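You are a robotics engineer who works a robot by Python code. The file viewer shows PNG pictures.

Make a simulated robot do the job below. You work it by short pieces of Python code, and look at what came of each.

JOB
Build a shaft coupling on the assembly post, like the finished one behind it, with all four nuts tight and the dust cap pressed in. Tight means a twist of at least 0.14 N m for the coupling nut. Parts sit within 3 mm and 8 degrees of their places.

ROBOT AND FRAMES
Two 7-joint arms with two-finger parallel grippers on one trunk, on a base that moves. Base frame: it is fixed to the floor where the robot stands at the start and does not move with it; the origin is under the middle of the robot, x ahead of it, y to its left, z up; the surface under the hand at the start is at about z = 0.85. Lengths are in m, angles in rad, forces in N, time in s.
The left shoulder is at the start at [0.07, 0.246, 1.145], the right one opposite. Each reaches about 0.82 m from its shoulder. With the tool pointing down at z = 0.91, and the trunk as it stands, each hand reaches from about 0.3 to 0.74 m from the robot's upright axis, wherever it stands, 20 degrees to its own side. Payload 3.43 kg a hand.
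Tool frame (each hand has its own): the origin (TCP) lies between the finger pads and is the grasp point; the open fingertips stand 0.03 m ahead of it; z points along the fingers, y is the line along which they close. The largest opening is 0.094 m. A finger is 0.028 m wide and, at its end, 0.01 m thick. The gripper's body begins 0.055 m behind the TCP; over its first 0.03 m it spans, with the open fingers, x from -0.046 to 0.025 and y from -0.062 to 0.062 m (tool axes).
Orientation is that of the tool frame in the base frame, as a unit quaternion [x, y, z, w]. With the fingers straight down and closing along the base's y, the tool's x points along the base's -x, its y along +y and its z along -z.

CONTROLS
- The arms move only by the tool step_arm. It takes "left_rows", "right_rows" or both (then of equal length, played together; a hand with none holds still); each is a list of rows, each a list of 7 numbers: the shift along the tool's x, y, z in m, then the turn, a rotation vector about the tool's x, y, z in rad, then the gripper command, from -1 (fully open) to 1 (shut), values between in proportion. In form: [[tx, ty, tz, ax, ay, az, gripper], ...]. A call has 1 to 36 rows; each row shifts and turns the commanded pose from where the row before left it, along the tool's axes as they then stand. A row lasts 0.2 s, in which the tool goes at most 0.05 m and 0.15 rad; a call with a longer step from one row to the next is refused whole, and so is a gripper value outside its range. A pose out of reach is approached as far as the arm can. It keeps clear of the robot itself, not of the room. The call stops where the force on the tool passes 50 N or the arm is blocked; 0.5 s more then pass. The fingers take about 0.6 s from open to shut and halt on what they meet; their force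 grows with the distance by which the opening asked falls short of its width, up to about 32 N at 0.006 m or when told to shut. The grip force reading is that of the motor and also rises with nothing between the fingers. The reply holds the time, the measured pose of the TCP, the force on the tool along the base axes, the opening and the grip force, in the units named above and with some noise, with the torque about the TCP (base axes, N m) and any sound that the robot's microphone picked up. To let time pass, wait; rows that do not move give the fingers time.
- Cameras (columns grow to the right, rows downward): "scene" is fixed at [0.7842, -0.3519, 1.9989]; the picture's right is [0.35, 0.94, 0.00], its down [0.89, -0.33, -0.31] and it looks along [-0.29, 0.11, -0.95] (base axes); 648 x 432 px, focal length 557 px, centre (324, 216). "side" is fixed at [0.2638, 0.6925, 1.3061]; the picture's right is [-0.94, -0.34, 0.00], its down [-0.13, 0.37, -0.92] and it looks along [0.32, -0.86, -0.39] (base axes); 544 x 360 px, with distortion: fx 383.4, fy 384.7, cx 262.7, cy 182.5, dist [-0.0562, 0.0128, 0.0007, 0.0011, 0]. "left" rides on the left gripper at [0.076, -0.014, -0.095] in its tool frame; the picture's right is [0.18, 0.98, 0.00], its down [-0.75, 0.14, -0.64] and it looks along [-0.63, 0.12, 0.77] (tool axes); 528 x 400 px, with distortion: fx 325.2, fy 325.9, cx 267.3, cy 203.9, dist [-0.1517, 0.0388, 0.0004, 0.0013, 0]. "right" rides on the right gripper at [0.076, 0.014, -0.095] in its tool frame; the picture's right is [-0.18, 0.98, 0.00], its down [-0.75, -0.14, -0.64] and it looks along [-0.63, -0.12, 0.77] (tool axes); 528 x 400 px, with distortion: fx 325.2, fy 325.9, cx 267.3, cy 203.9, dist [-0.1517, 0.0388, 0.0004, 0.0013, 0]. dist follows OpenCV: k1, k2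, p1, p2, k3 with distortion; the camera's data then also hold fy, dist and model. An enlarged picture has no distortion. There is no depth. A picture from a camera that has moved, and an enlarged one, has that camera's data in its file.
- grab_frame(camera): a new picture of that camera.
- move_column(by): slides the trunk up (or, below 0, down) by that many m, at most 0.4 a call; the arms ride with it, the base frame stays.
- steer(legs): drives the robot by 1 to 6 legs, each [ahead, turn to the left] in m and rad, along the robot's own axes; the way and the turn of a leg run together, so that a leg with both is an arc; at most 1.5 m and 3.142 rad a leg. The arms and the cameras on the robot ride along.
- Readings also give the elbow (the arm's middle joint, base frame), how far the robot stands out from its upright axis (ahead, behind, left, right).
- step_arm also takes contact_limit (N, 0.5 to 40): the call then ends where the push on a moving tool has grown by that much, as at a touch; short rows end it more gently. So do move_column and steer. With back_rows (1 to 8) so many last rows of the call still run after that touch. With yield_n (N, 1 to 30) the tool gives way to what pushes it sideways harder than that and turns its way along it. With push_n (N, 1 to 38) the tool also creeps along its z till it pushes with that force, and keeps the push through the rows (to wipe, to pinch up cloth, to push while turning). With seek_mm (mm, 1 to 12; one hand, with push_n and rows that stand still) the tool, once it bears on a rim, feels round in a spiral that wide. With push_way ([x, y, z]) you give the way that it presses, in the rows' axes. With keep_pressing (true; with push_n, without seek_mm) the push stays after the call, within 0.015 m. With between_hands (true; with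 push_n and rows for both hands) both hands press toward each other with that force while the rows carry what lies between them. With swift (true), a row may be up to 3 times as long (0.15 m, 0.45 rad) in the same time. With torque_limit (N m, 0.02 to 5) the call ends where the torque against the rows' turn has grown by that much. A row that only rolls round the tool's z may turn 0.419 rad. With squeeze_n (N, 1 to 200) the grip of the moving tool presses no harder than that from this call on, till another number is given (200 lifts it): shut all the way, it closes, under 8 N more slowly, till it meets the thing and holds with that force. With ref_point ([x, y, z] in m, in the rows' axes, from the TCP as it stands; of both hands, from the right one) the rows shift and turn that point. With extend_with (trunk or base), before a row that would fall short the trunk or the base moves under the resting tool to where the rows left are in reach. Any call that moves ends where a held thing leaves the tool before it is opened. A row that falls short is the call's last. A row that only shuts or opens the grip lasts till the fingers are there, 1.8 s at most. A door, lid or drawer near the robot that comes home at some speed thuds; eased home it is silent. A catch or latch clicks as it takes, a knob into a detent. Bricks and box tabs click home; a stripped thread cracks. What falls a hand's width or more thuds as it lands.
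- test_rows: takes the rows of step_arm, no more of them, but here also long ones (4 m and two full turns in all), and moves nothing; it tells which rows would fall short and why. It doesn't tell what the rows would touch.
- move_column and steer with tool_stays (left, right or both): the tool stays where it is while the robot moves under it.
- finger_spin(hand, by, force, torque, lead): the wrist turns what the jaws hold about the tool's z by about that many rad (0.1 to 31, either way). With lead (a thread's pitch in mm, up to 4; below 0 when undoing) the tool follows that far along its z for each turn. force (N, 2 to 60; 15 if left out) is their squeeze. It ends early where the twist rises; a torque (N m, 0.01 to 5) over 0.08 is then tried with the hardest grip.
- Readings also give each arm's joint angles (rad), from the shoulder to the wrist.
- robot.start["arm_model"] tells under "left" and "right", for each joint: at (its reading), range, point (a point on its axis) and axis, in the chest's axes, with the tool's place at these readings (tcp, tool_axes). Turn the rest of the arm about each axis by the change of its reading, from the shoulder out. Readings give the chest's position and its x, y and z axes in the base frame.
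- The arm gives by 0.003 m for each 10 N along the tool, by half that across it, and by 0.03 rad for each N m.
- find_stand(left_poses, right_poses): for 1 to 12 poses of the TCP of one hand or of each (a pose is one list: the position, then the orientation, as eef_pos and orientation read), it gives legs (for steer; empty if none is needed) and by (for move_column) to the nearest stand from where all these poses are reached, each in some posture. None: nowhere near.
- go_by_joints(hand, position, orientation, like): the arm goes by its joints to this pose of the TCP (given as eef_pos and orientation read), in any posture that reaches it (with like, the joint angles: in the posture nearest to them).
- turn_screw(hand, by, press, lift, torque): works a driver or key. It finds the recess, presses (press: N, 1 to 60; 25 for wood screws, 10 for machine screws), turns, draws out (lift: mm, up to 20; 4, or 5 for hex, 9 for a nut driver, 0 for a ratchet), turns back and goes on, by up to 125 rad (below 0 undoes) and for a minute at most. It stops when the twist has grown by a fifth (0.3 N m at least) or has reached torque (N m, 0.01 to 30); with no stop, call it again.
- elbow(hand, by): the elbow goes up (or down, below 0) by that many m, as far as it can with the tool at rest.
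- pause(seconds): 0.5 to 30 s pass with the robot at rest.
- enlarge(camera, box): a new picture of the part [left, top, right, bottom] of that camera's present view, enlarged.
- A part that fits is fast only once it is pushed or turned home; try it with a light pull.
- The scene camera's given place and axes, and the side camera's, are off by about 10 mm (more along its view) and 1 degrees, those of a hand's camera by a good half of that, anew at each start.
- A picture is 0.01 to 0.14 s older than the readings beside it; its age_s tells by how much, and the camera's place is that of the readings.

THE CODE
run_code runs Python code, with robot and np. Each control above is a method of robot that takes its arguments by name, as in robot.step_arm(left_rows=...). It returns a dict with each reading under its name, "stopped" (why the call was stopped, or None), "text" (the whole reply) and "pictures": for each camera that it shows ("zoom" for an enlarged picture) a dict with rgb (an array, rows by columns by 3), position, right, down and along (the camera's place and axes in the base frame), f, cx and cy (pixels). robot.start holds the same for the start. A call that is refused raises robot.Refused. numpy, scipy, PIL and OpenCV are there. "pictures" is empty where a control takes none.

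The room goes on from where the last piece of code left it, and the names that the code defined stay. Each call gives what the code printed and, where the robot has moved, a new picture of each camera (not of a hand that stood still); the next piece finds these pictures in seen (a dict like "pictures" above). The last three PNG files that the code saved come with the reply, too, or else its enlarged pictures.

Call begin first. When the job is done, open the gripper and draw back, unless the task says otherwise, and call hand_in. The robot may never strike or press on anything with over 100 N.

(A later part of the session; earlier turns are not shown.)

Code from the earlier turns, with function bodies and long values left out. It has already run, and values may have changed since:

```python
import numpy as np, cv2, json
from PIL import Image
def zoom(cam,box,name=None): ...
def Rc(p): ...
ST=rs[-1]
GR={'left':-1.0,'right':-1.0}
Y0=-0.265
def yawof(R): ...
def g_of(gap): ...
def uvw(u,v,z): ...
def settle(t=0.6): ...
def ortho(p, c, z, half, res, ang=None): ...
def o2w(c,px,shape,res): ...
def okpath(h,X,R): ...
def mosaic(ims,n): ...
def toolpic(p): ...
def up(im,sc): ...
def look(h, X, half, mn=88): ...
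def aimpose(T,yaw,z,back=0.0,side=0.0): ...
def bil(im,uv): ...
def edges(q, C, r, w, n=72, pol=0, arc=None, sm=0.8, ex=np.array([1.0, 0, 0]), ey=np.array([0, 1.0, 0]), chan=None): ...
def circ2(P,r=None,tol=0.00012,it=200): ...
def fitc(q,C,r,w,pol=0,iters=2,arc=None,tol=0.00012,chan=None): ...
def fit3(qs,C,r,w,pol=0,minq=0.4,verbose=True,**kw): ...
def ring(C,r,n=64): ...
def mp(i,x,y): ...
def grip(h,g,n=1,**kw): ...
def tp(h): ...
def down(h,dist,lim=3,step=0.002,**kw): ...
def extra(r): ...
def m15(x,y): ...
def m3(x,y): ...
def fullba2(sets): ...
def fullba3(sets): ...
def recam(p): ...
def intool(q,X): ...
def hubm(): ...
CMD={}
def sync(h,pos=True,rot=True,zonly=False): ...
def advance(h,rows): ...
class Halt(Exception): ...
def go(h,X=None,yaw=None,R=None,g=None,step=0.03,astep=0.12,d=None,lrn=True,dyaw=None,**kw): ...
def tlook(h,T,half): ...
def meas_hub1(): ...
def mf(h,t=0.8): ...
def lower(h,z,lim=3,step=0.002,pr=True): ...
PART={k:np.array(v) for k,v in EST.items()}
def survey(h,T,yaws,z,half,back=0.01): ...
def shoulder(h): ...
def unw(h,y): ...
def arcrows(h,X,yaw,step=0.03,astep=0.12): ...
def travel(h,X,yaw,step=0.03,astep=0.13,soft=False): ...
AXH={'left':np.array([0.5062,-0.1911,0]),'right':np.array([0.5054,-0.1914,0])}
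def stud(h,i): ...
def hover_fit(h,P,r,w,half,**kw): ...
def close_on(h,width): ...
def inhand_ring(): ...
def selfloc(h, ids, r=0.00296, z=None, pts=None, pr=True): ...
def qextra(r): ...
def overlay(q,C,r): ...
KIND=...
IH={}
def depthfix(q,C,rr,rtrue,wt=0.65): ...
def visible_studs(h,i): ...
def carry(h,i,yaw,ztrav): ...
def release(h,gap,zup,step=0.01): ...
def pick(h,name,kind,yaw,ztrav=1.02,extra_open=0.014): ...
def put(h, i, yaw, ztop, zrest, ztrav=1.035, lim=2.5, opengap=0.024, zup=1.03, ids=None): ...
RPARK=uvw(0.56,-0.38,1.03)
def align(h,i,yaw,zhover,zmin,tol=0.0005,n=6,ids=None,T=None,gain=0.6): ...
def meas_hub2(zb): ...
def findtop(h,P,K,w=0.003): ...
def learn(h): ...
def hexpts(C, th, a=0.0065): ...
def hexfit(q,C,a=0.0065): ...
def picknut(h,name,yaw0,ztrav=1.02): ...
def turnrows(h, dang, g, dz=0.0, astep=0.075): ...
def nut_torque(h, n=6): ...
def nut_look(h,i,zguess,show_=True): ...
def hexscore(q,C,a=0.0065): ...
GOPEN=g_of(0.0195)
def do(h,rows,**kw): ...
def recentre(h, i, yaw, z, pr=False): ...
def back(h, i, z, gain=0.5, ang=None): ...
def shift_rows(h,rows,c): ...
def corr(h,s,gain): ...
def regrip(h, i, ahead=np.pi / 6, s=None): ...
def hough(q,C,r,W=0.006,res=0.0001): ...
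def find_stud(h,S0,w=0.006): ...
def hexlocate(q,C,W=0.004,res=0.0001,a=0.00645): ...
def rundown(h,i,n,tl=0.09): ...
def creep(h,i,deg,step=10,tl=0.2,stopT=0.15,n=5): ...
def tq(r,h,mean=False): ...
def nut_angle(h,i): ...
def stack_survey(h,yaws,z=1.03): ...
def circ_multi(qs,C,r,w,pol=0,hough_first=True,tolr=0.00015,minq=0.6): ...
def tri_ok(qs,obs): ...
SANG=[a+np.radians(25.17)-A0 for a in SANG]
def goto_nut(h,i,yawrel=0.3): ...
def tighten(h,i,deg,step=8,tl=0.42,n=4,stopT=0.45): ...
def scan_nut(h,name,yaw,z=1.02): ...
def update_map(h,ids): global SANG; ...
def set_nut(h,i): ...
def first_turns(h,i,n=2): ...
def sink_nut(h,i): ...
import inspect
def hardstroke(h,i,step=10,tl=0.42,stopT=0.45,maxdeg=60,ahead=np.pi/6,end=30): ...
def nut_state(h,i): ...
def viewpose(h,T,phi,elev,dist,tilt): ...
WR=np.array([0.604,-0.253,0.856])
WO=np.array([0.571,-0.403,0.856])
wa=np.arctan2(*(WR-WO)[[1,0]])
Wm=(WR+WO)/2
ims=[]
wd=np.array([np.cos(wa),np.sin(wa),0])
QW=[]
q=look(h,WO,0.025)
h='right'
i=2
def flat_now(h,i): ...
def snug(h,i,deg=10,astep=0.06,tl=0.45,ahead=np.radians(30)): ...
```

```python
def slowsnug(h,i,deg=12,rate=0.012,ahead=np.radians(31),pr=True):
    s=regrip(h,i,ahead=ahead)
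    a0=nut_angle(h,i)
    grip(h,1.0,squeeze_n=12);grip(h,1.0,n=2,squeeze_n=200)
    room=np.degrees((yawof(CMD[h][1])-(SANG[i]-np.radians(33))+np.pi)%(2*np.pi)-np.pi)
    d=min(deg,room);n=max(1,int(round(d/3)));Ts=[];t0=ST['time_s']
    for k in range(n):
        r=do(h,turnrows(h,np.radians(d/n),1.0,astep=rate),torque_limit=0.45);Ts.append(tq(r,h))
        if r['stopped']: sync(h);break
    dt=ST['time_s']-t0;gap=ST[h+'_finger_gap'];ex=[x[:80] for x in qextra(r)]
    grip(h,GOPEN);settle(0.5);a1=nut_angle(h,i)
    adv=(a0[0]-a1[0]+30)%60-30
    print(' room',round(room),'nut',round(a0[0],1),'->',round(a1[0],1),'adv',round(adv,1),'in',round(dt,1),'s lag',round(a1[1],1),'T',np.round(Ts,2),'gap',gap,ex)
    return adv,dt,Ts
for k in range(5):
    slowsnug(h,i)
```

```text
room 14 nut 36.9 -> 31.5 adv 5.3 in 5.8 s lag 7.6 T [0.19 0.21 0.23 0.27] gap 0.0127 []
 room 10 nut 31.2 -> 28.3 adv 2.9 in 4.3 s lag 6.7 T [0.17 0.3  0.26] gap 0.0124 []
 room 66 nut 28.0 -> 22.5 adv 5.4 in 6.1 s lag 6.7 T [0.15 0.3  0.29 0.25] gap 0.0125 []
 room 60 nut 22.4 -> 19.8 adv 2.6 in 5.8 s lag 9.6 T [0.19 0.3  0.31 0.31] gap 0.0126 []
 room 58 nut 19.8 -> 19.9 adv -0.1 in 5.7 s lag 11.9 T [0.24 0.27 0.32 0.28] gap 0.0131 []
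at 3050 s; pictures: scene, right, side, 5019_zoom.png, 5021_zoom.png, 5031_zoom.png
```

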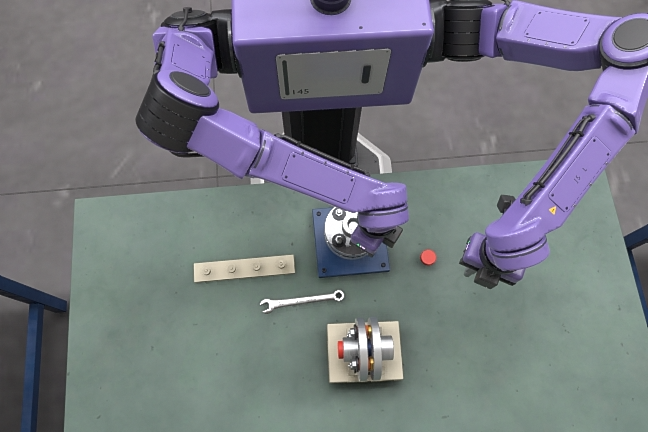

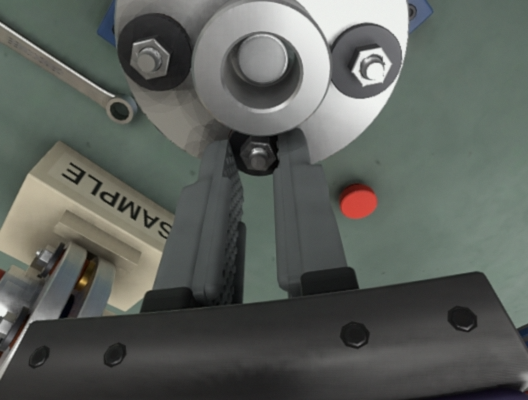

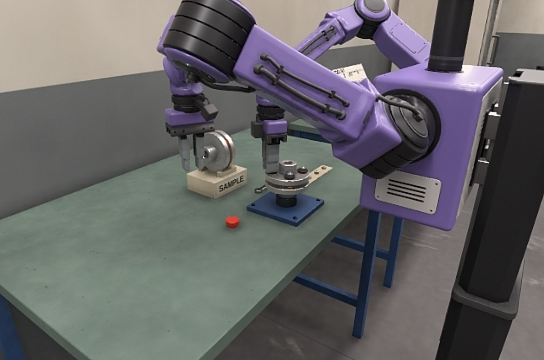

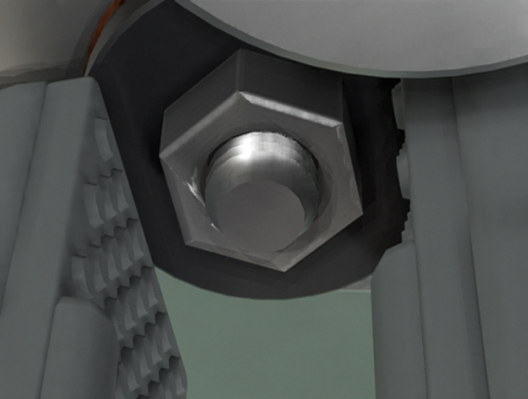

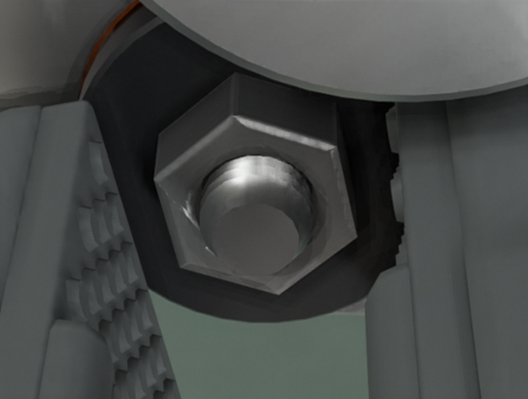

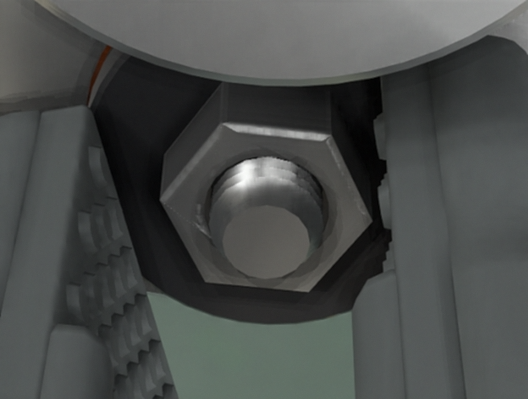

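```python
for k in range(3):
    slowsnug(h,i)
s=nut_state(h,i);print(s['top'])
```

```text
room 58 nut 19.8 -> 20.0 adv -0.2 in 5.8 s lag 12.1 T [0.27 0.34 0.27 0.29] gap 0.0133 []
 room 58 nut 19.7 -> 19.8 adv -0.0 in 5.9 s lag 11.7 T [0.25 0.25 0.29 0.29] gap 0.0131 []
 room 58 nut 19.9 -> 19.8 adv 0.1 in 5.9 s lag 11.9 T [0.26 0.29 0.29 0.25] gap 0.0128 []
-0.003900000000001791
at 3081 s; pictures: scene, side, 5080_zoom.png, 5090_zoom.png, 5092_zoom.png
```

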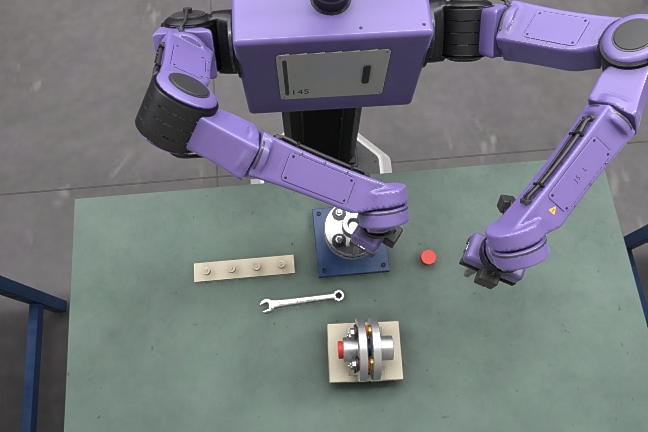

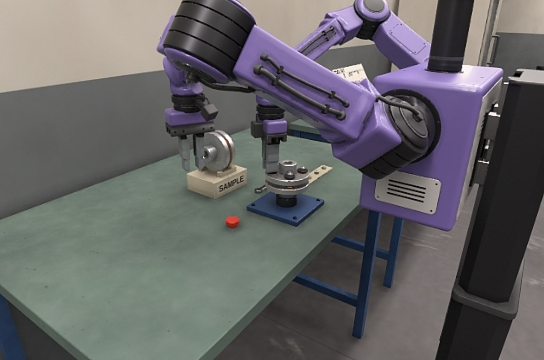

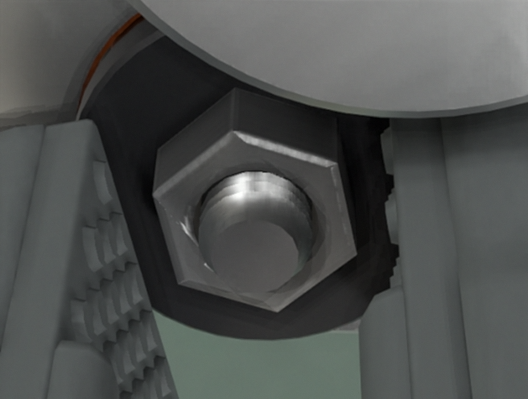

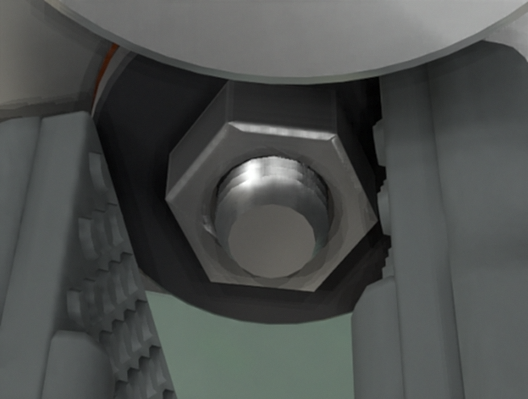

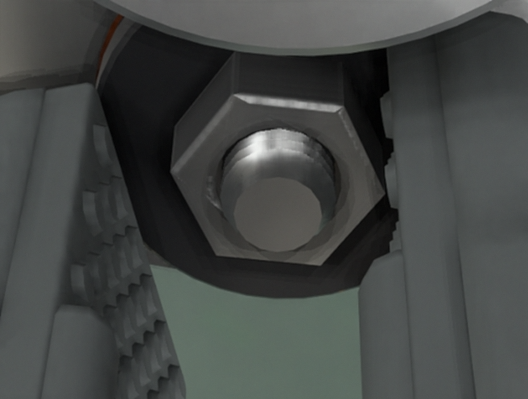

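```python
def home(h,i,nmax=14):
    z=0;tot=0
    for k in range(nmax):
        adv,dt,Ts=slowsnug(h,i);tot+=adv
        z=z+1 if abs(adv)<0.6 and dt>3.5 else 0
        if z>=2: print('home after',round(tot,1));return True
    print('not yet',round(tot,1));return False
go(h,[None,None,1.02],lrn=False)
i=3
goto_nut(h,3,0.0)
try: home(h,i,12)
except Halt as e: print('HALT',e)
```

```text
lower right free  [] X [ 0.4871 -0.1515  0.9873] dCMD [0.8 1.6 0.7] F [-0.1   0.12 -0.06] T [0.03, -0.02, 0.01] gap 0.0189
 room 48 nut 40.3 -> 34.3 adv 6.0 in 5.1 s lag 6.3 T [0.18 0.23 0.26 0.27] gap 0.0123 []
 room 42 nut 34.0 -> 27.5 adv 6.5 in 6.1 s lag 5.5 T [0.17 0.14 0.27 0.2 ] gap 0.0123 []
 room 36 nut 28.0 -> 21.1 adv 6.9 in 6.1 s lag 5.2 T [0.21 0.17 0.19 0.26] gap 0.0122 []
 room 30 nut 22.0 -> 15.1 adv 6.9 in 5.5 s lag 5.1 T [0.21 0.2  0.28 0.26] gap 0.0122 []
 room 24 nut 16.3 -> 11.5 adv 4.8 in 5.4 s lag 6.6 T [0.23 0.23 0.29 0.28] gap 0.0126 []
 room 19 nut 10.5 -> 6.5 adv 4.0 in 6.1 s lag 7.6 T [0.09 0.27 0.18 0.25] gap 0.0125 []
 room 14 nut 5.9 -> 1.3 adv 4.5 in 6.0 s lag 7.2 T [0.17 0.25 0.16 0.29] gap 0.0126 []
 room 10 nut 0.9 -> 57.8 adv 3.1 in 4.0 s lag 6.1 T [0.19 0.27 0.24] gap 0.0124 []
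 room 66 nut 58.6 -> 56.1 adv 2.4 in 5.9 s lag 10.2 T [0.22 0.29 0.31 0.31] gap 0.0127 []
 room 64 nut 55.8 -> 56.0 adv -0.2 in 5.8 s lag 12.1 T [0.29 0.33 0.29 0.27] gap 0.0129 []
 room 64 nut 56.1 -> 56.1 adv -0.1 in 6.2 s lag 12.0 T [0.22 0.29 0.3  0.27] gap 0.0131 []
home after 45.0
at 3207 s; pictures: scene, right, side, 5302_zoom.png, 5304_zoom.png, 5314_zoom.png
```

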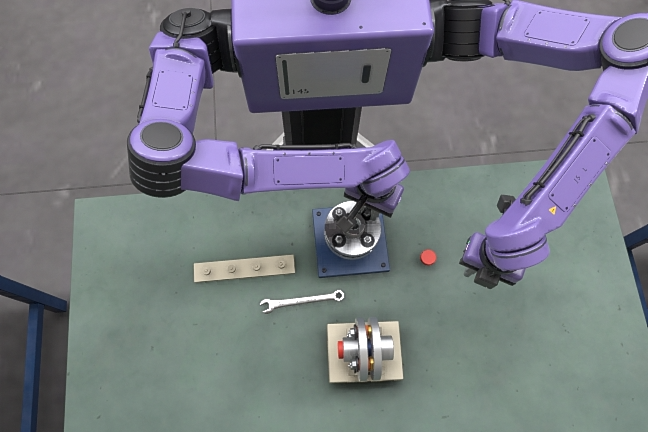

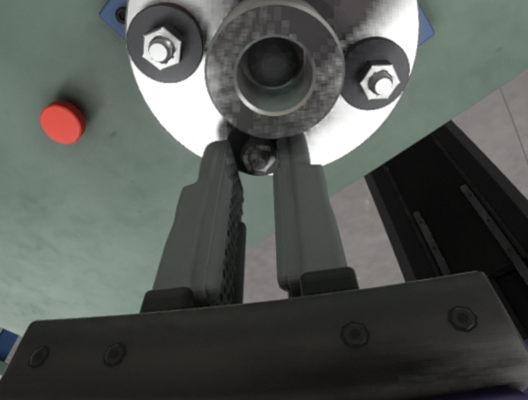

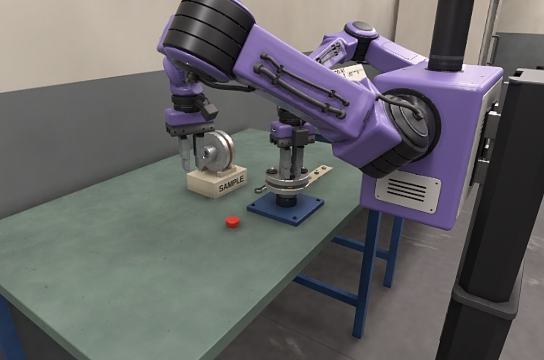

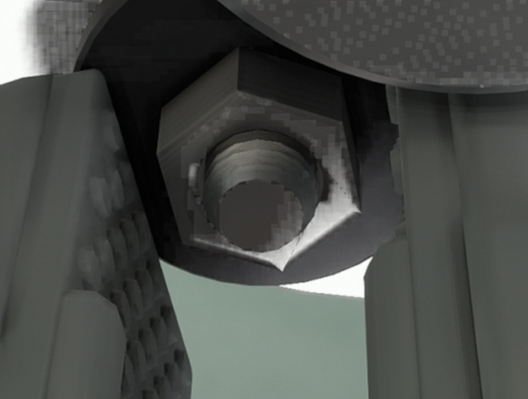

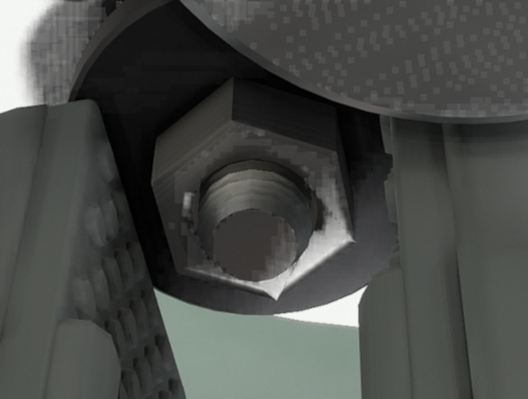

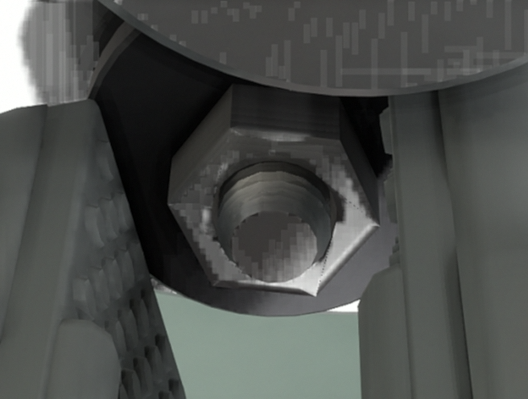

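```python
go(h,[None,None,1.02],lrn=False)
i=0
goto_nut(h,0,0.2)
try: home(h,i,14)
except Halt as e: print('HALT',e)
```

```text
lower right free  [] X [ 0.4651 -0.2117  0.987 ] dCMD [-0.6 -0.   0.4] F [0.21 0.03 0.05] T [0.03, 0.01, -0.01] gap 0.019
 room 44 nut 7.3 -> 59.3 adv 8.0 in 5.7 s lag 5.2 T [0.23 0.11 0.22 0.27] gap 0.0123 []
 room 36 nut 59.4 -> 51.8 adv 7.6 in 5.5 s lag 6.0 T [0.2  0.3  0.23 0.24] gap 0.0128 []
 room 30 nut 51.8 -> 44.5 adv 7.3 in 5.7 s lag 4.4 T [0.19 0.21 0.26 0.27] gap 0.0124 []
 room 22 nut 44.8 -> 38.1 adv 6.7 in 6.0 s lag 6.1 T [0.23 0.25 0.22 0.28] gap 0.0127 []
 room 16 nut 37.9 -> 32.6 adv 5.3 in 5.8 s lag 6.7 T [0.17 0.24 0.31 0.29] gap 0.0121 []
 room 10 nut 32.7 -> 28.0 adv 4.7 in 4.6 s lag 6.3 T [0.25 0.29 0.33] gap 0.0125 []
 room 66 nut 28.2 -> 26.6 adv 1.7 in 5.7 s lag 10.5 T [0.26 0.23 0.31 0.25] gap 0.0127 []
 room 66 nut 26.3 -> 26.5 adv -0.3 in 5.3 s lag 10.8 T [0.22 0.28 0.27 0.27] gap 0.0131 []
 room 64 nut 26.2 -> 26.3 adv -0.1 in 5.9 s lag 11.8 T [0.19 0.33 0.31 0.27] gap 0.013 []
home after 41.0
at 3309 s; pictures: scene, right, side, 5483_zoom.png, 5485_zoom.png, 5495_zoom.png
```

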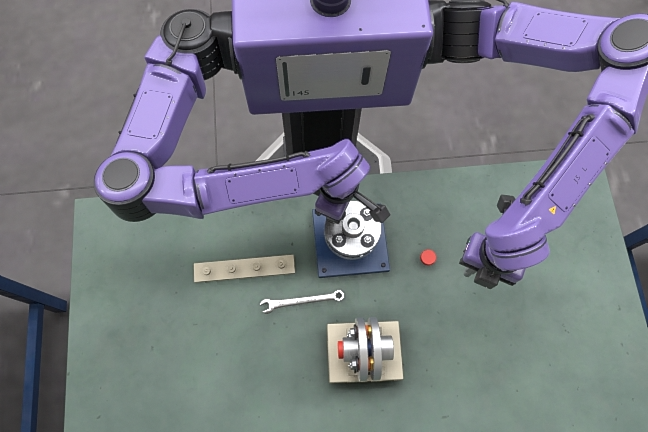

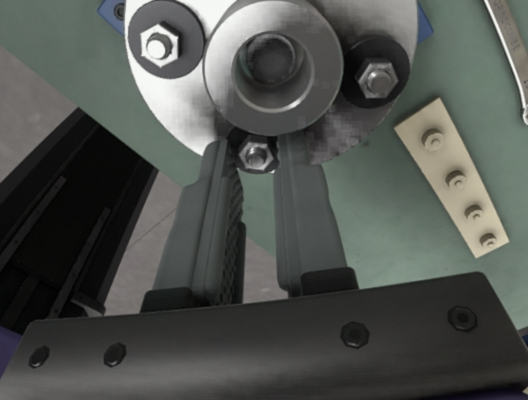

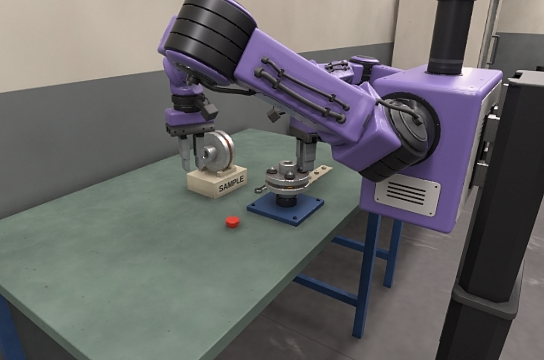

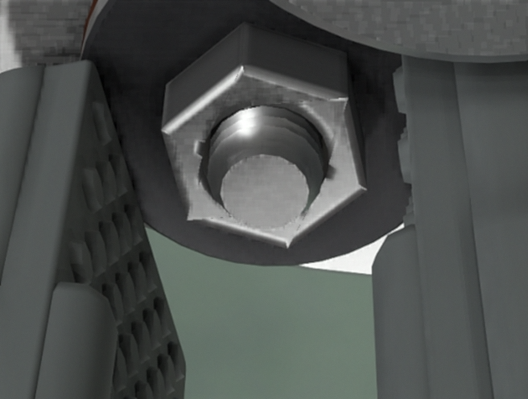

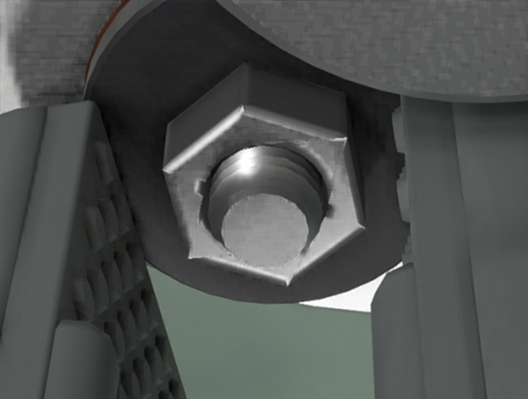

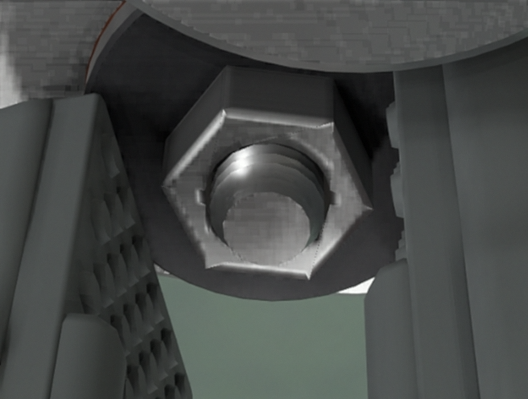

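```python
s=regrip(h,i,ahead=np.radians(0));a0=nut_angle(h,i)
print('yaw rel',np.degrees((yawof(CMD[h][1])-SANG[i]+np.pi)%(2*np.pi)-np.pi),a0[:2])
grip(h,1.0,squeeze_n=12);grip(h,1.0,n=2,squeeze_n=200)
Ts=[]
for k in range(3):
    r=do(h,turnrows(h,np.radians(2.2),1.0,astep=0.008),torque_limit=0.45);Ts.append(tq(r,h))
print(np.round(Ts,2),ST[h+'_finger_gap'],r[h+'_force'])
print(nut_torque(h,10))
grip(h,g_of(0.017));settle(0.5);a1=nut_angle(h,i);print(a1[:2])
r=do(h,turnrows(h,-np.radians(35),GOPEN,astep=0.13));settle(0.6);a2=nut_angle(h,i);print(a2[:2])
Image.fromarray(mosaic([a0[3],a1[3],a2[3]],3)).save('b.png')
```

```text
yaw rel -27.066603459180012 (np.float64(26.149843191208046), np.float64(-1.2378449436328192))
[0.14 0.18 0.19] 0.0124 [1.4, 2.7, 0.4]
(array([0.656, 2.691, 0.096]), np.float64(0.1957320131798845))
(np.float64(25.816772121499042), np.float64(5.039405816617337))
(np.float64(25.67409390319437), np.float64(29.831745083077475))
at 3327 s; pictures: scene, right, side, b.png
```

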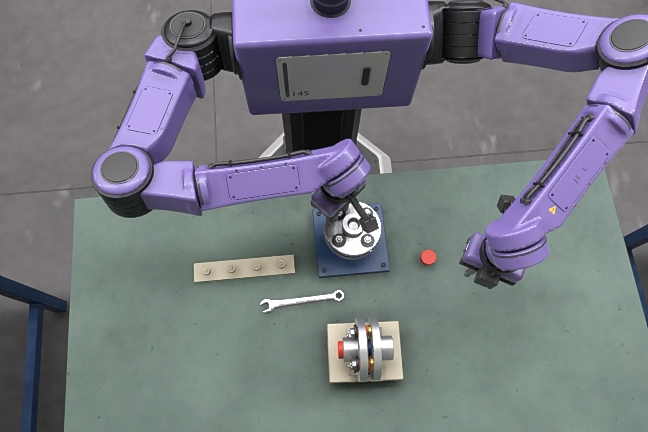

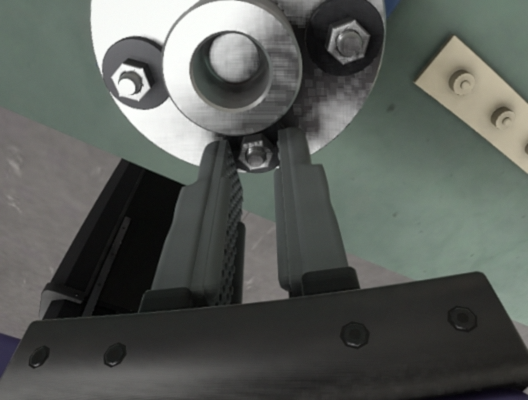

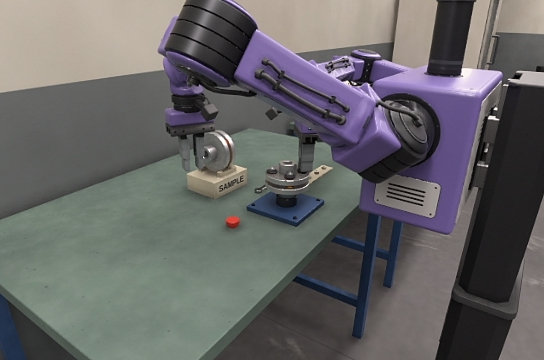

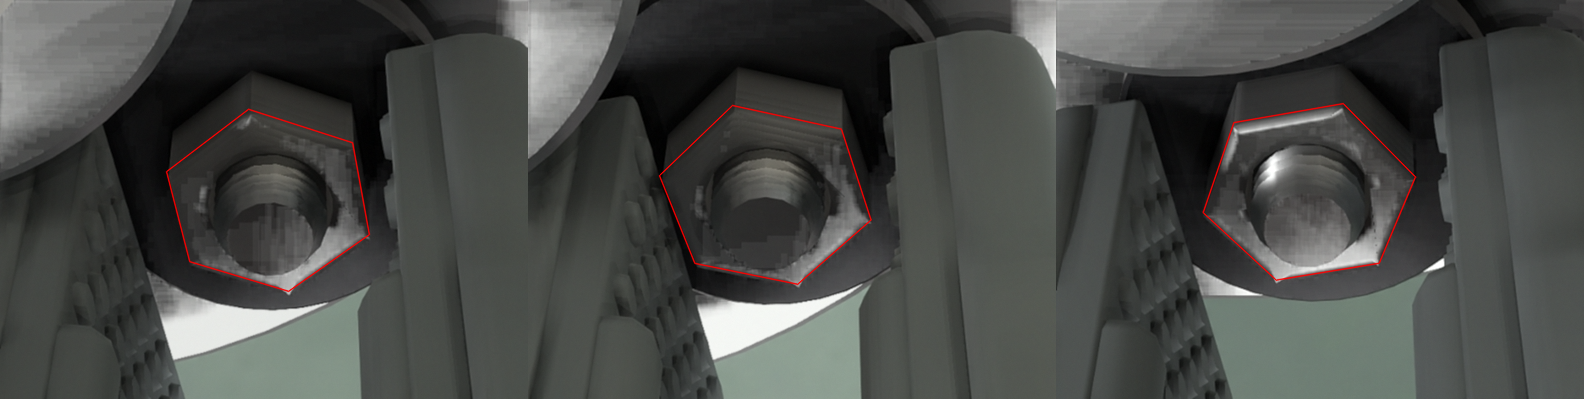

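```python
go(h,[None,None,1.03],lrn=False)
travel('right',RPARK,Y0+1.57)
h='left';i=1
goto_nut(h,1,0.1)
try: home(h,i,14)
except Halt as e: print('HALT',e)
```

```text
lower left free  [] X [ 0.5257 -0.2328  0.9876] dCMD [ 0.9 -1.4  0.8] F [ 0.08 -0.09  0.18] T [-0.02, 0.02, -0.03] gap 0.0191
 room 46 nut 37.1 -> 32.0 adv 5.1 in 5.6 s lag 5.3 T [0.09 0.18 0.28 0.27] gap 0.0124 []
 room 40 nut 31.8 -> 26.1 adv 5.7 in 5.2 s lag 6.1 T [0.19 0.25 0.29 0.27] gap 0.0122 []
 room 34 nut 25.9 -> 20.4 adv 5.5 in 5.7 s lag 6.8 T [0.16 0.22 0.2  0.28] gap 0.0125 []
 room 28 nut 20.3 -> 14.9 adv 5.4 in 5.4 s lag 7.2 T [0.18 0.29 0.31 0.26] gap 0.0126 []
 room 22 nut 14.8 -> 10.0 adv 4.8 in 5.5 s lag 8.1 T [0.14 0.24 0.27 0.28] gap 0.0123 []
 room 19 nut 9.6 -> 5.2 adv 4.3 in 5.6 s lag 7.0 T [0.19 0.17 0.31 0.29] gap 0.0121 []
 room 14 nut 5.2 -> 1.9 adv 3.3 in 5.2 s lag 8.1 T [0.2  0.23 0.26 0.29] gap 0.0126 []
 room 10 nut 1.4 -> 59.8 adv 1.6 in 4.7 s lag 8.3 T [0.23 0.25 0.31] gap 0.0126 []
 room 8 nut 58.2 -> 58.4 adv -0.2 in 3.9 s lag 6.5 T [0.17 0.24 0.32] gap 0.0122 []
 room 66 nut 57.0 -> 53.4 adv 3.6 in 5.6 s lag 7.6 T [0.22 0.23 0.28 0.26] gap 0.0125 []
 room 62 nut 53.4 -> 53.5 adv -0.0 in 5.7 s lag 11.2 T [0.22 0.33 0.29 0.27] gap 0.0131 []
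 room 62 nut 53.4 -> 53.5 adv -0.1 in 5.5 s lag 11.7 T [0.26 0.35 0.3  0.24] gap 0.0132 []
home after 38.9
at 3469 s; pictures: scene, right, left, side, 5781_zoom.png, 5783_zoom.png, 5793_zoom.png
```

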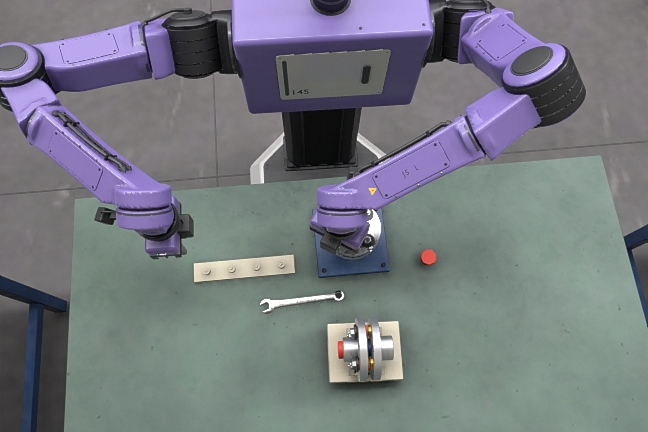

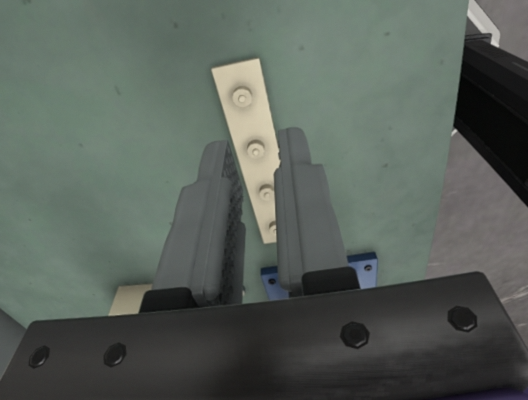

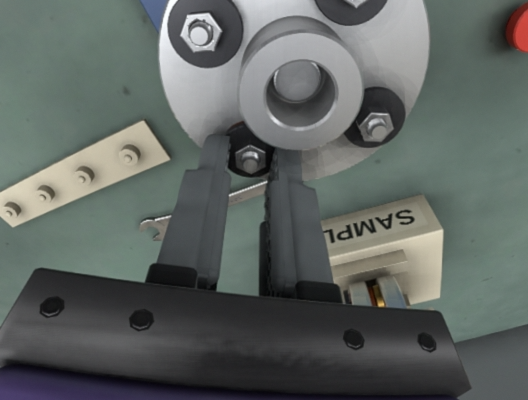

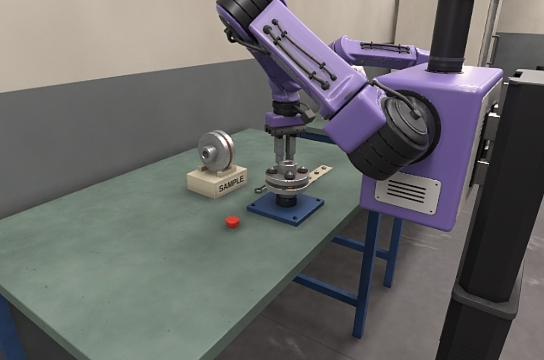

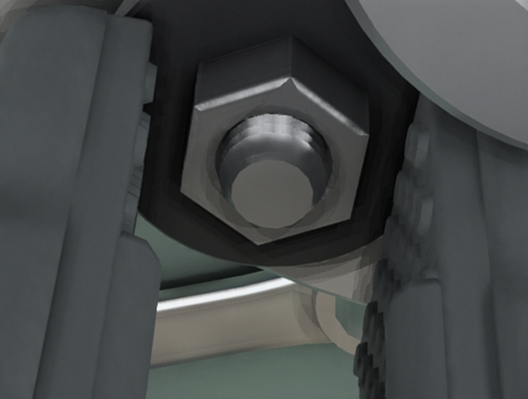

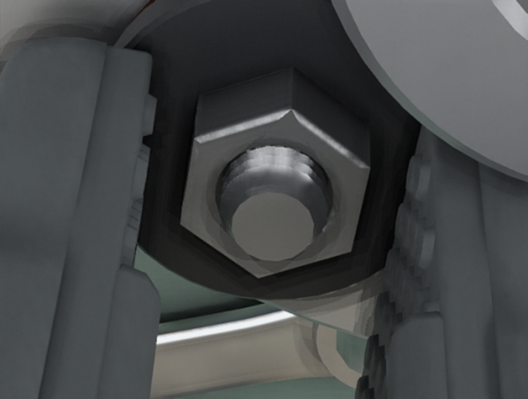

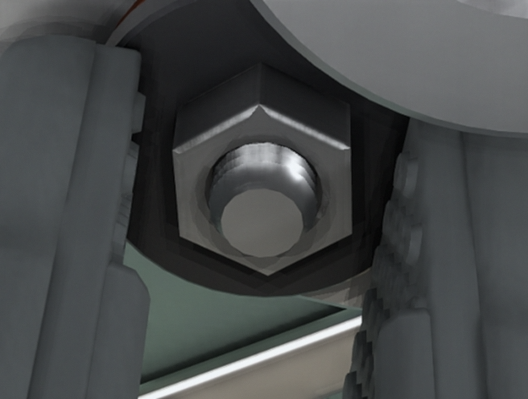

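```python
go(h,[None,None,1.025],lrn=False)
GR[h]=g_of(0.062);yw=SANG[1]+np.pi/4
A=np.array(AXH[h][:2])
travel(h,[A[0],A[1],1.025],yw);settle(0.8)
update_map(h,[0,1,2,3])
q=look(h,[*A,0.975],0.03);C,rr,ql,_=fitc(q,[*A,0.975],0.0118,0.002);print(C,rr,ql)
Image.fromarray(overlay(q,C,rr)).save('a.png')
st,X,F=lower(h,0.996,lim=3,step=0.002)
```

```text
map turned by 0.1 now 24.68 [0, 1, 2, 3]
[ 0.5054 -0.1912  0.975 ] 0.01289708003867318 0.8611111111111112
lower left free  [] X [ 0.5047 -0.1927  0.9965] dCMD [-1.  -1.9  0.5] F [ 0.03 -0.35  0.  ] T [0.02, 0.01, 0.07] gap 0.0618
at 3477 s; pictures: scene, left, side, a.png
```

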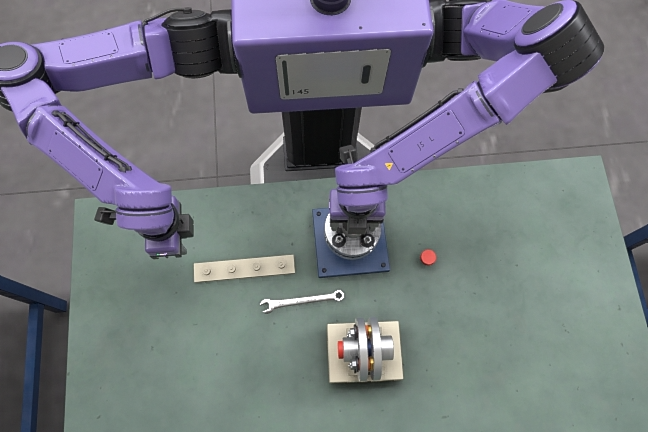

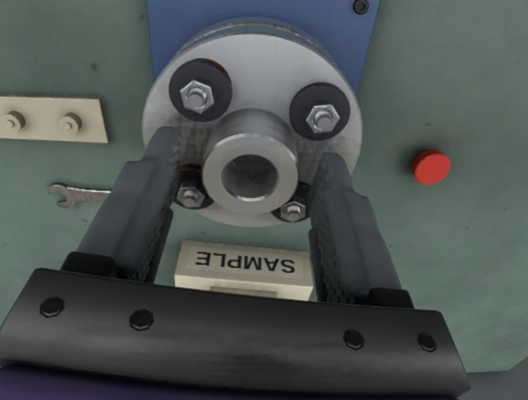

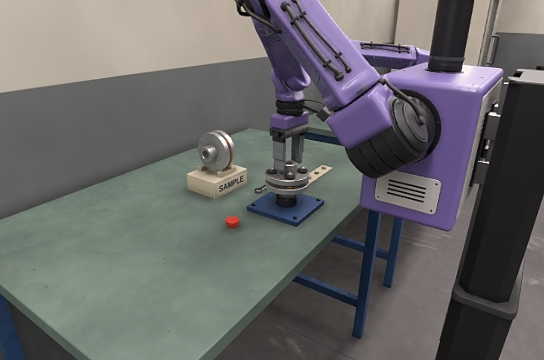

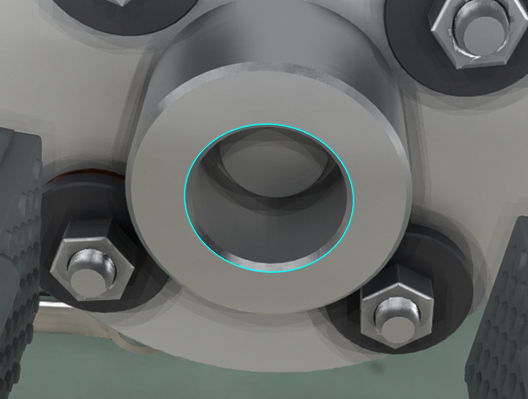

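```python
settle(0.5)
q=look(h,[*A,0.975],0.03);C,rr,ql,_=fitc(q,[*A,0.975],0.0129,0.002);t=intool(q,C);print(t*1000,rr,ql)
if abs(t[1])>0.0006:
    go(h,d=q['TR'].apply([t[0],t[1],0])*0.8,lrn=False);settle(0.6)
    q=look(h,[*A,0.975],0.03);C,rr,ql,_=fitc(q,[*A,0.975],0.0129,0.002);t=intool(q,C);print(t*1000,rr,ql)
grip(h,g_of(0.05),squeeze_n=8);grip(h,1.0,squeeze_n=8);grip(h,1.0,n=2,squeeze_n=15);print(ST[h+'_finger_gap'],mf(h))
IH[h]=np.array([t[0],0,0.03])
for k in range(3):
    r=do(h,turnrows(h,-np.radians(1.9),1.0,astep=0.012),torque_limit=0.4);print(round(tq(r,h),2),r[h+'_force'],qextra(r))
    if r['stopped']: sync(h);break
grip(h,g_of(0.062));settle(0.5)
go(h,[None,None,1.025],lrn=False);settle(0.7)
update_map(h,[0,1,2,3])
```

```text
[-1.5229  1.1769 21.5247] 0.012899150291697421 0.8333333333333334
[-1.8429 -0.0755 22.0455] 0.012986511358106773 0.8055555555555556
0.0436 [-0.59  0.48  0.29]
0.01 [-0.4, -0.1, 0.5] []
-0.05 [0.3, 0.3, 0.5] []
-0.03 [-0.9, 1.0, -0.3] []
map turned by 2.57 now 27.25 [0, 1, 2, 3]
at 3488 s; pictures: scene, left, side, 5826_zoom.png, 5827_zoom.png, 5828_zoom.png
```

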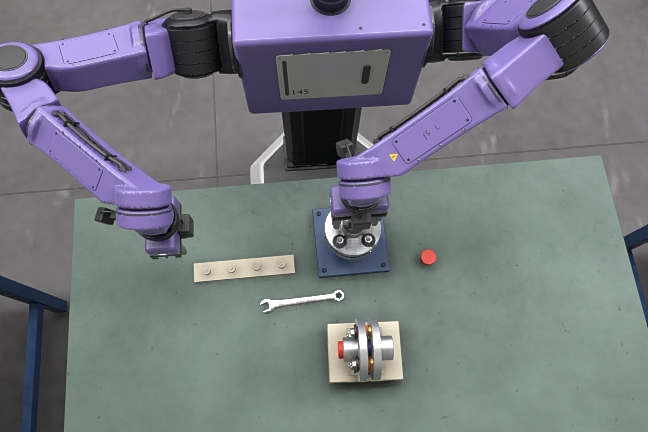

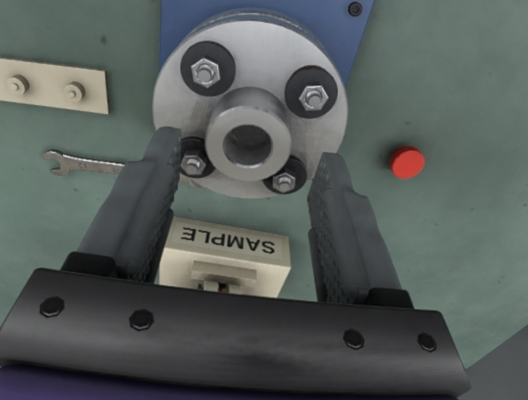

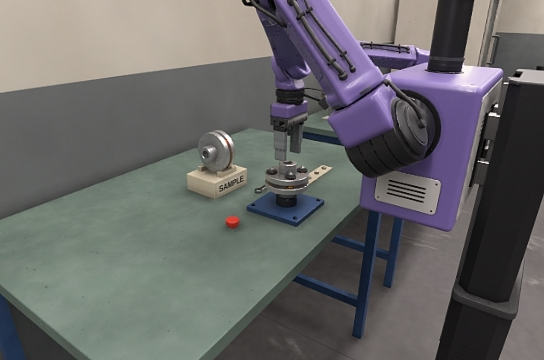

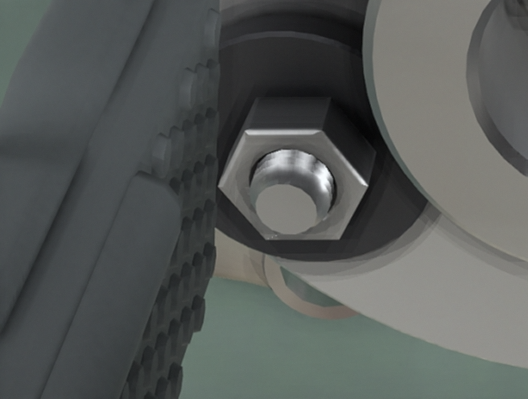

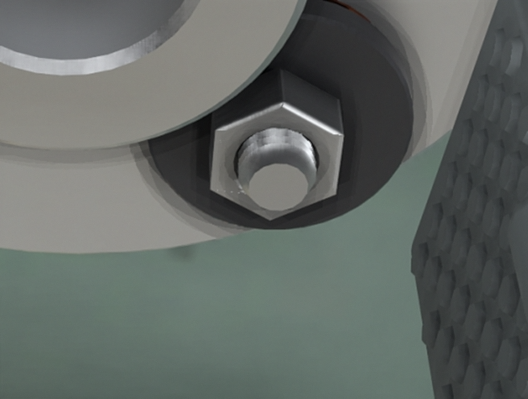

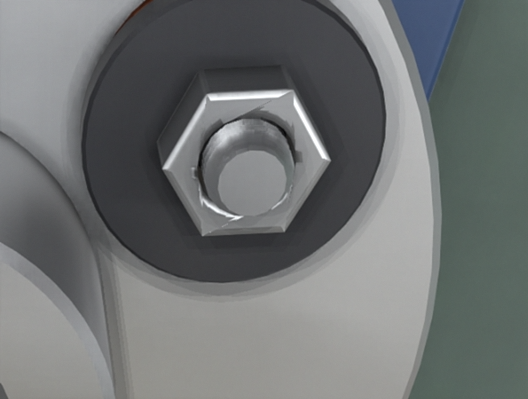

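```python
st,X,F=lower(h,0.996,lim=3,step=0.002);settle(0.5)
q=look(h,[*A,0.975],0.03);C,rr,ql,_=fitc(q,[*A,0.975],0.0129,0.002);t=intool(q,C);print(t*1000,rr,ql)
if abs(t[1])>0.0006:
    go(h,d=q['TR'].apply([t[0],t[1],0])*0.8,lrn=False);settle(0.6)
    q=look(h,[*A,0.975],0.03);C,rr,ql,_=fitc(q,[*A,0.975],0.0129,0.002);t=intool(q,C);print(t*1000,rr,ql)
grip(h,g_of(0.05),squeeze_n=8);grip(h,1.0,squeeze_n=8);grip(h,1.0,n=2,squeeze_n=15);print(ST[h+'_finger_gap'],mf(h))
IH[h]=np.array([t[0],0,0.03])
r=do(h,turnrows(h,-np.radians(2.3),1.0,astep=0.012),torque_limit=0.4);print(round(tq(r,h),2),r[h+'_force'],qextra(r))
if not r['stopped']:
    settle(0.5);r=do(h,turnrows(h,np.radians(1.4),1.0,astep=0.012),torque_limit=0.4);print(round(tq(r,h),2),r[h+'_force'],qextra(r))
else: sync(h)
grip(h,g_of(0.062));settle(0.5)
go(h,[None,None,1.025],lrn=False);settle(0.7)
update_map(h,[0,1,2,3])
# look at the cap from three sides
CAP=np.array([0.5995,-0.051,0.866]);QC=[]
for y in np.radians([-20,-100,-170]):
    if travel(h,aimpose(CAP,y,1.025 if not QC else 0.93,0.02),y,soft=True):
        if not QC: go(h,[None,None,0.93])
        settle(0.7);QC.append(look(h,CAP,0.025))
Image.fromarray(mosaic([q['rgb'] for q in QC],3)).save('a.png')
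```

```text
lower left free  [] X [ 0.5069 -0.1916  0.9965] dCMD [-0.2 -1.   0.5] F [-0.02  0.09 -0.08] T [0.03, 0.01, 0.04] gap 0.0617
[-0.4976 -0.4317 21.5645] 0.012917300635100333 0.9027777777777778
0.0437 [0.02 0.41 0.32]
-0.06 [-1.0, 0.8, -1.2] []
-0.0 [0.1, 0.5, -0.6] []
map turned by 1.91 now 29.16 [0, 1, 2, 3]
at 3513 s; pictures: scene, left, side, a.png
```

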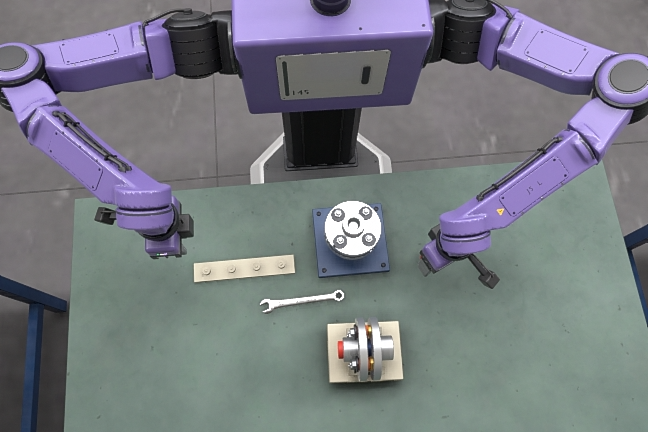

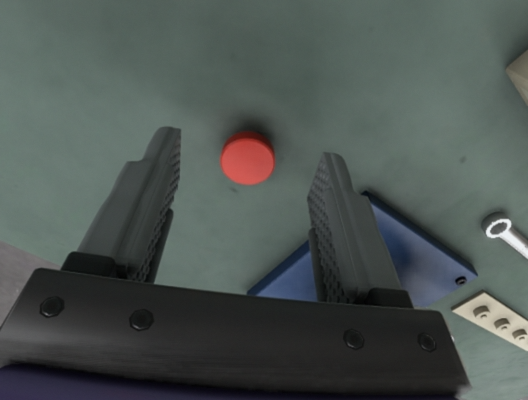

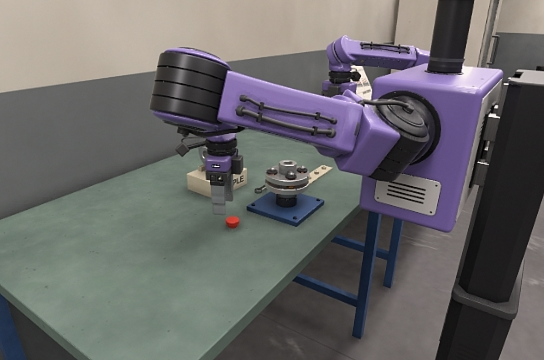

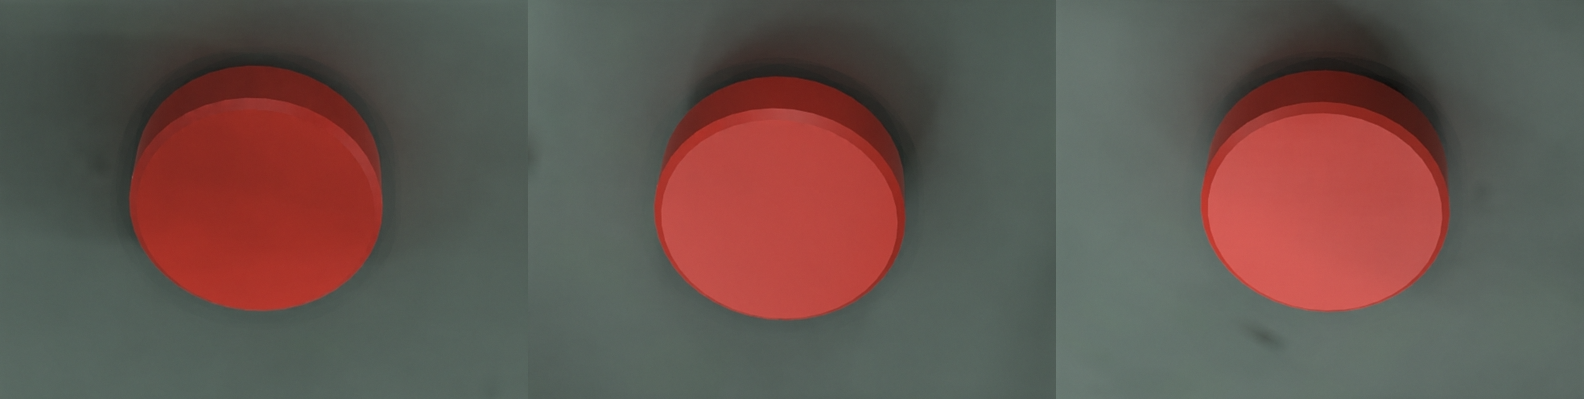

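```python
for r0 in [0.0150,0.0142]:
    X_,r_=fit3(QC,CAP,r0,0.002,pol=0,minq=0.3);X_,r_=fit3(QC,X_,r_,0.0004,pol=0,minq=0.3)
    print(r0,X_,r_)
p=zoom('side',[188,192,278,252]);Image.fromarray(cv2.resize(p['rgb'][100:260,190:350],None,fx=4,fy=4,interpolation=cv2.INTER_CUBIC)).save('b.png')
Image.fromarray(mosaic([overlay(q,X_,r_) for q in QC],3)).save('a.png')
```

```text
X [ 0.5991 -0.0517  0.8677] r [15.8774 15.8569 15.7996] res [0.4581 0.6655 0.8367] q [np.float64(0.94), np.float64(1.0), np.float64(0.99)]
  X [ 0.5991 -0.0517  0.8677] r [15.8766 15.8535 15.7999] res [0.4644 0.6685 0.8403] q [np.float64(0.97), np.float64(1.0), np.float64(1.0)]
0.015 [ 0.5991 -0.0517  0.8677] 0.01585347686667083
  X [ 0.5989 -0.0516  0.8681] r [15.8323 15.8088 14.9911] res [0.4327 0.3594 0.5638] q [np.float64(0.94), np.float64(1.0), np.float64(0.79)]
  X [ 0.5989 -0.0517  0.868 ] r [15.8427 15.8195 14.8778] res [0.4196 0.4333 0.5976] q [np.float64(0.97), np.float64(1.0), np.float64(0.33)]
0.0142 [ 0.5989 -0.0517  0.868 ] 0.01581954301093695
at 3513 s; pictures: b.png, a.png
```

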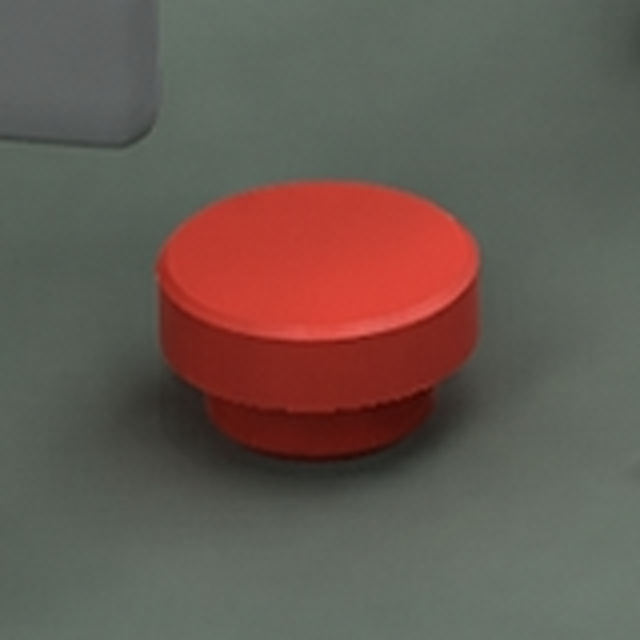

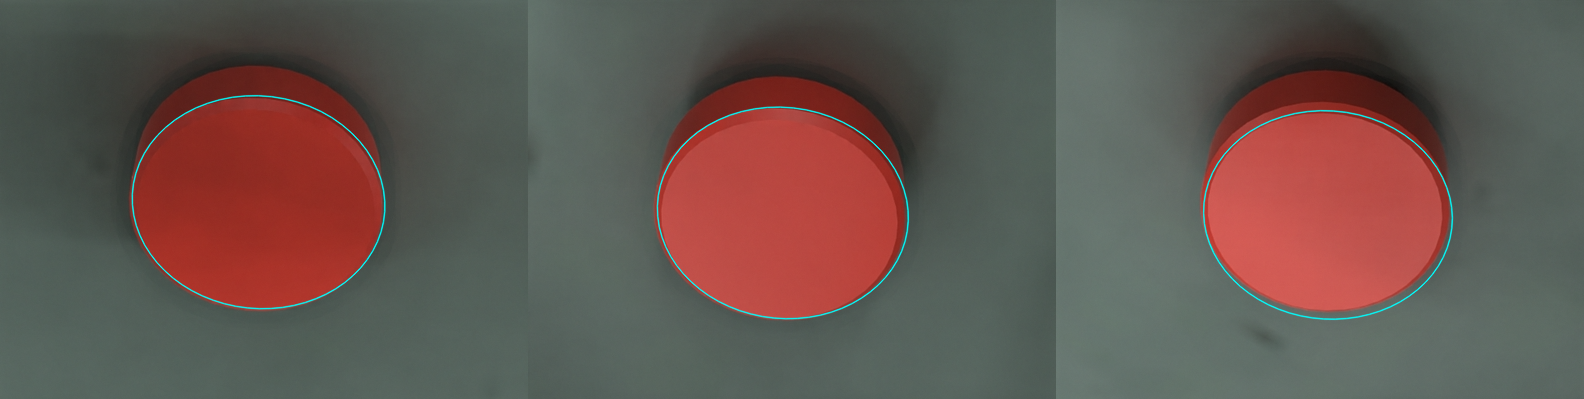

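```python
KIND['cap']=dict(top=0.868,r=0.01585,pol=0,chan=None,width=0.0317,tip=0.8612,half=0.025,H=0.018,sq=8)
PART['cap']=np.array([0.5991,-0.0517,0.868])
try: pick('left','cap','cap',np.radians(-60),ztrav=0.93)
except Halt as e: print('HALT',e)
```

```text
hover [ 0.5985 -0.0514  0.868 ] 15.81 0.99
lower left free  [] X [ 0.5986 -0.0528  0.8908] dCMD [ 0.1 -1.4  0.3] F [ 0.06 -0.12 -0.2 ] T [0.0, 0.0, 0.04] gap 0.0458
before close [ 1.0527  0.0734 22.6387] 15.639 0.92
closed 0.0307 8.5 []
in hand [ 0.5103 -0.1297 23.6735] 15.77 0.86 0.0307
IH [ 0.5103 -0.1297 41.6735]
at 3526 s; pictures: scene, left, side, a.png
```

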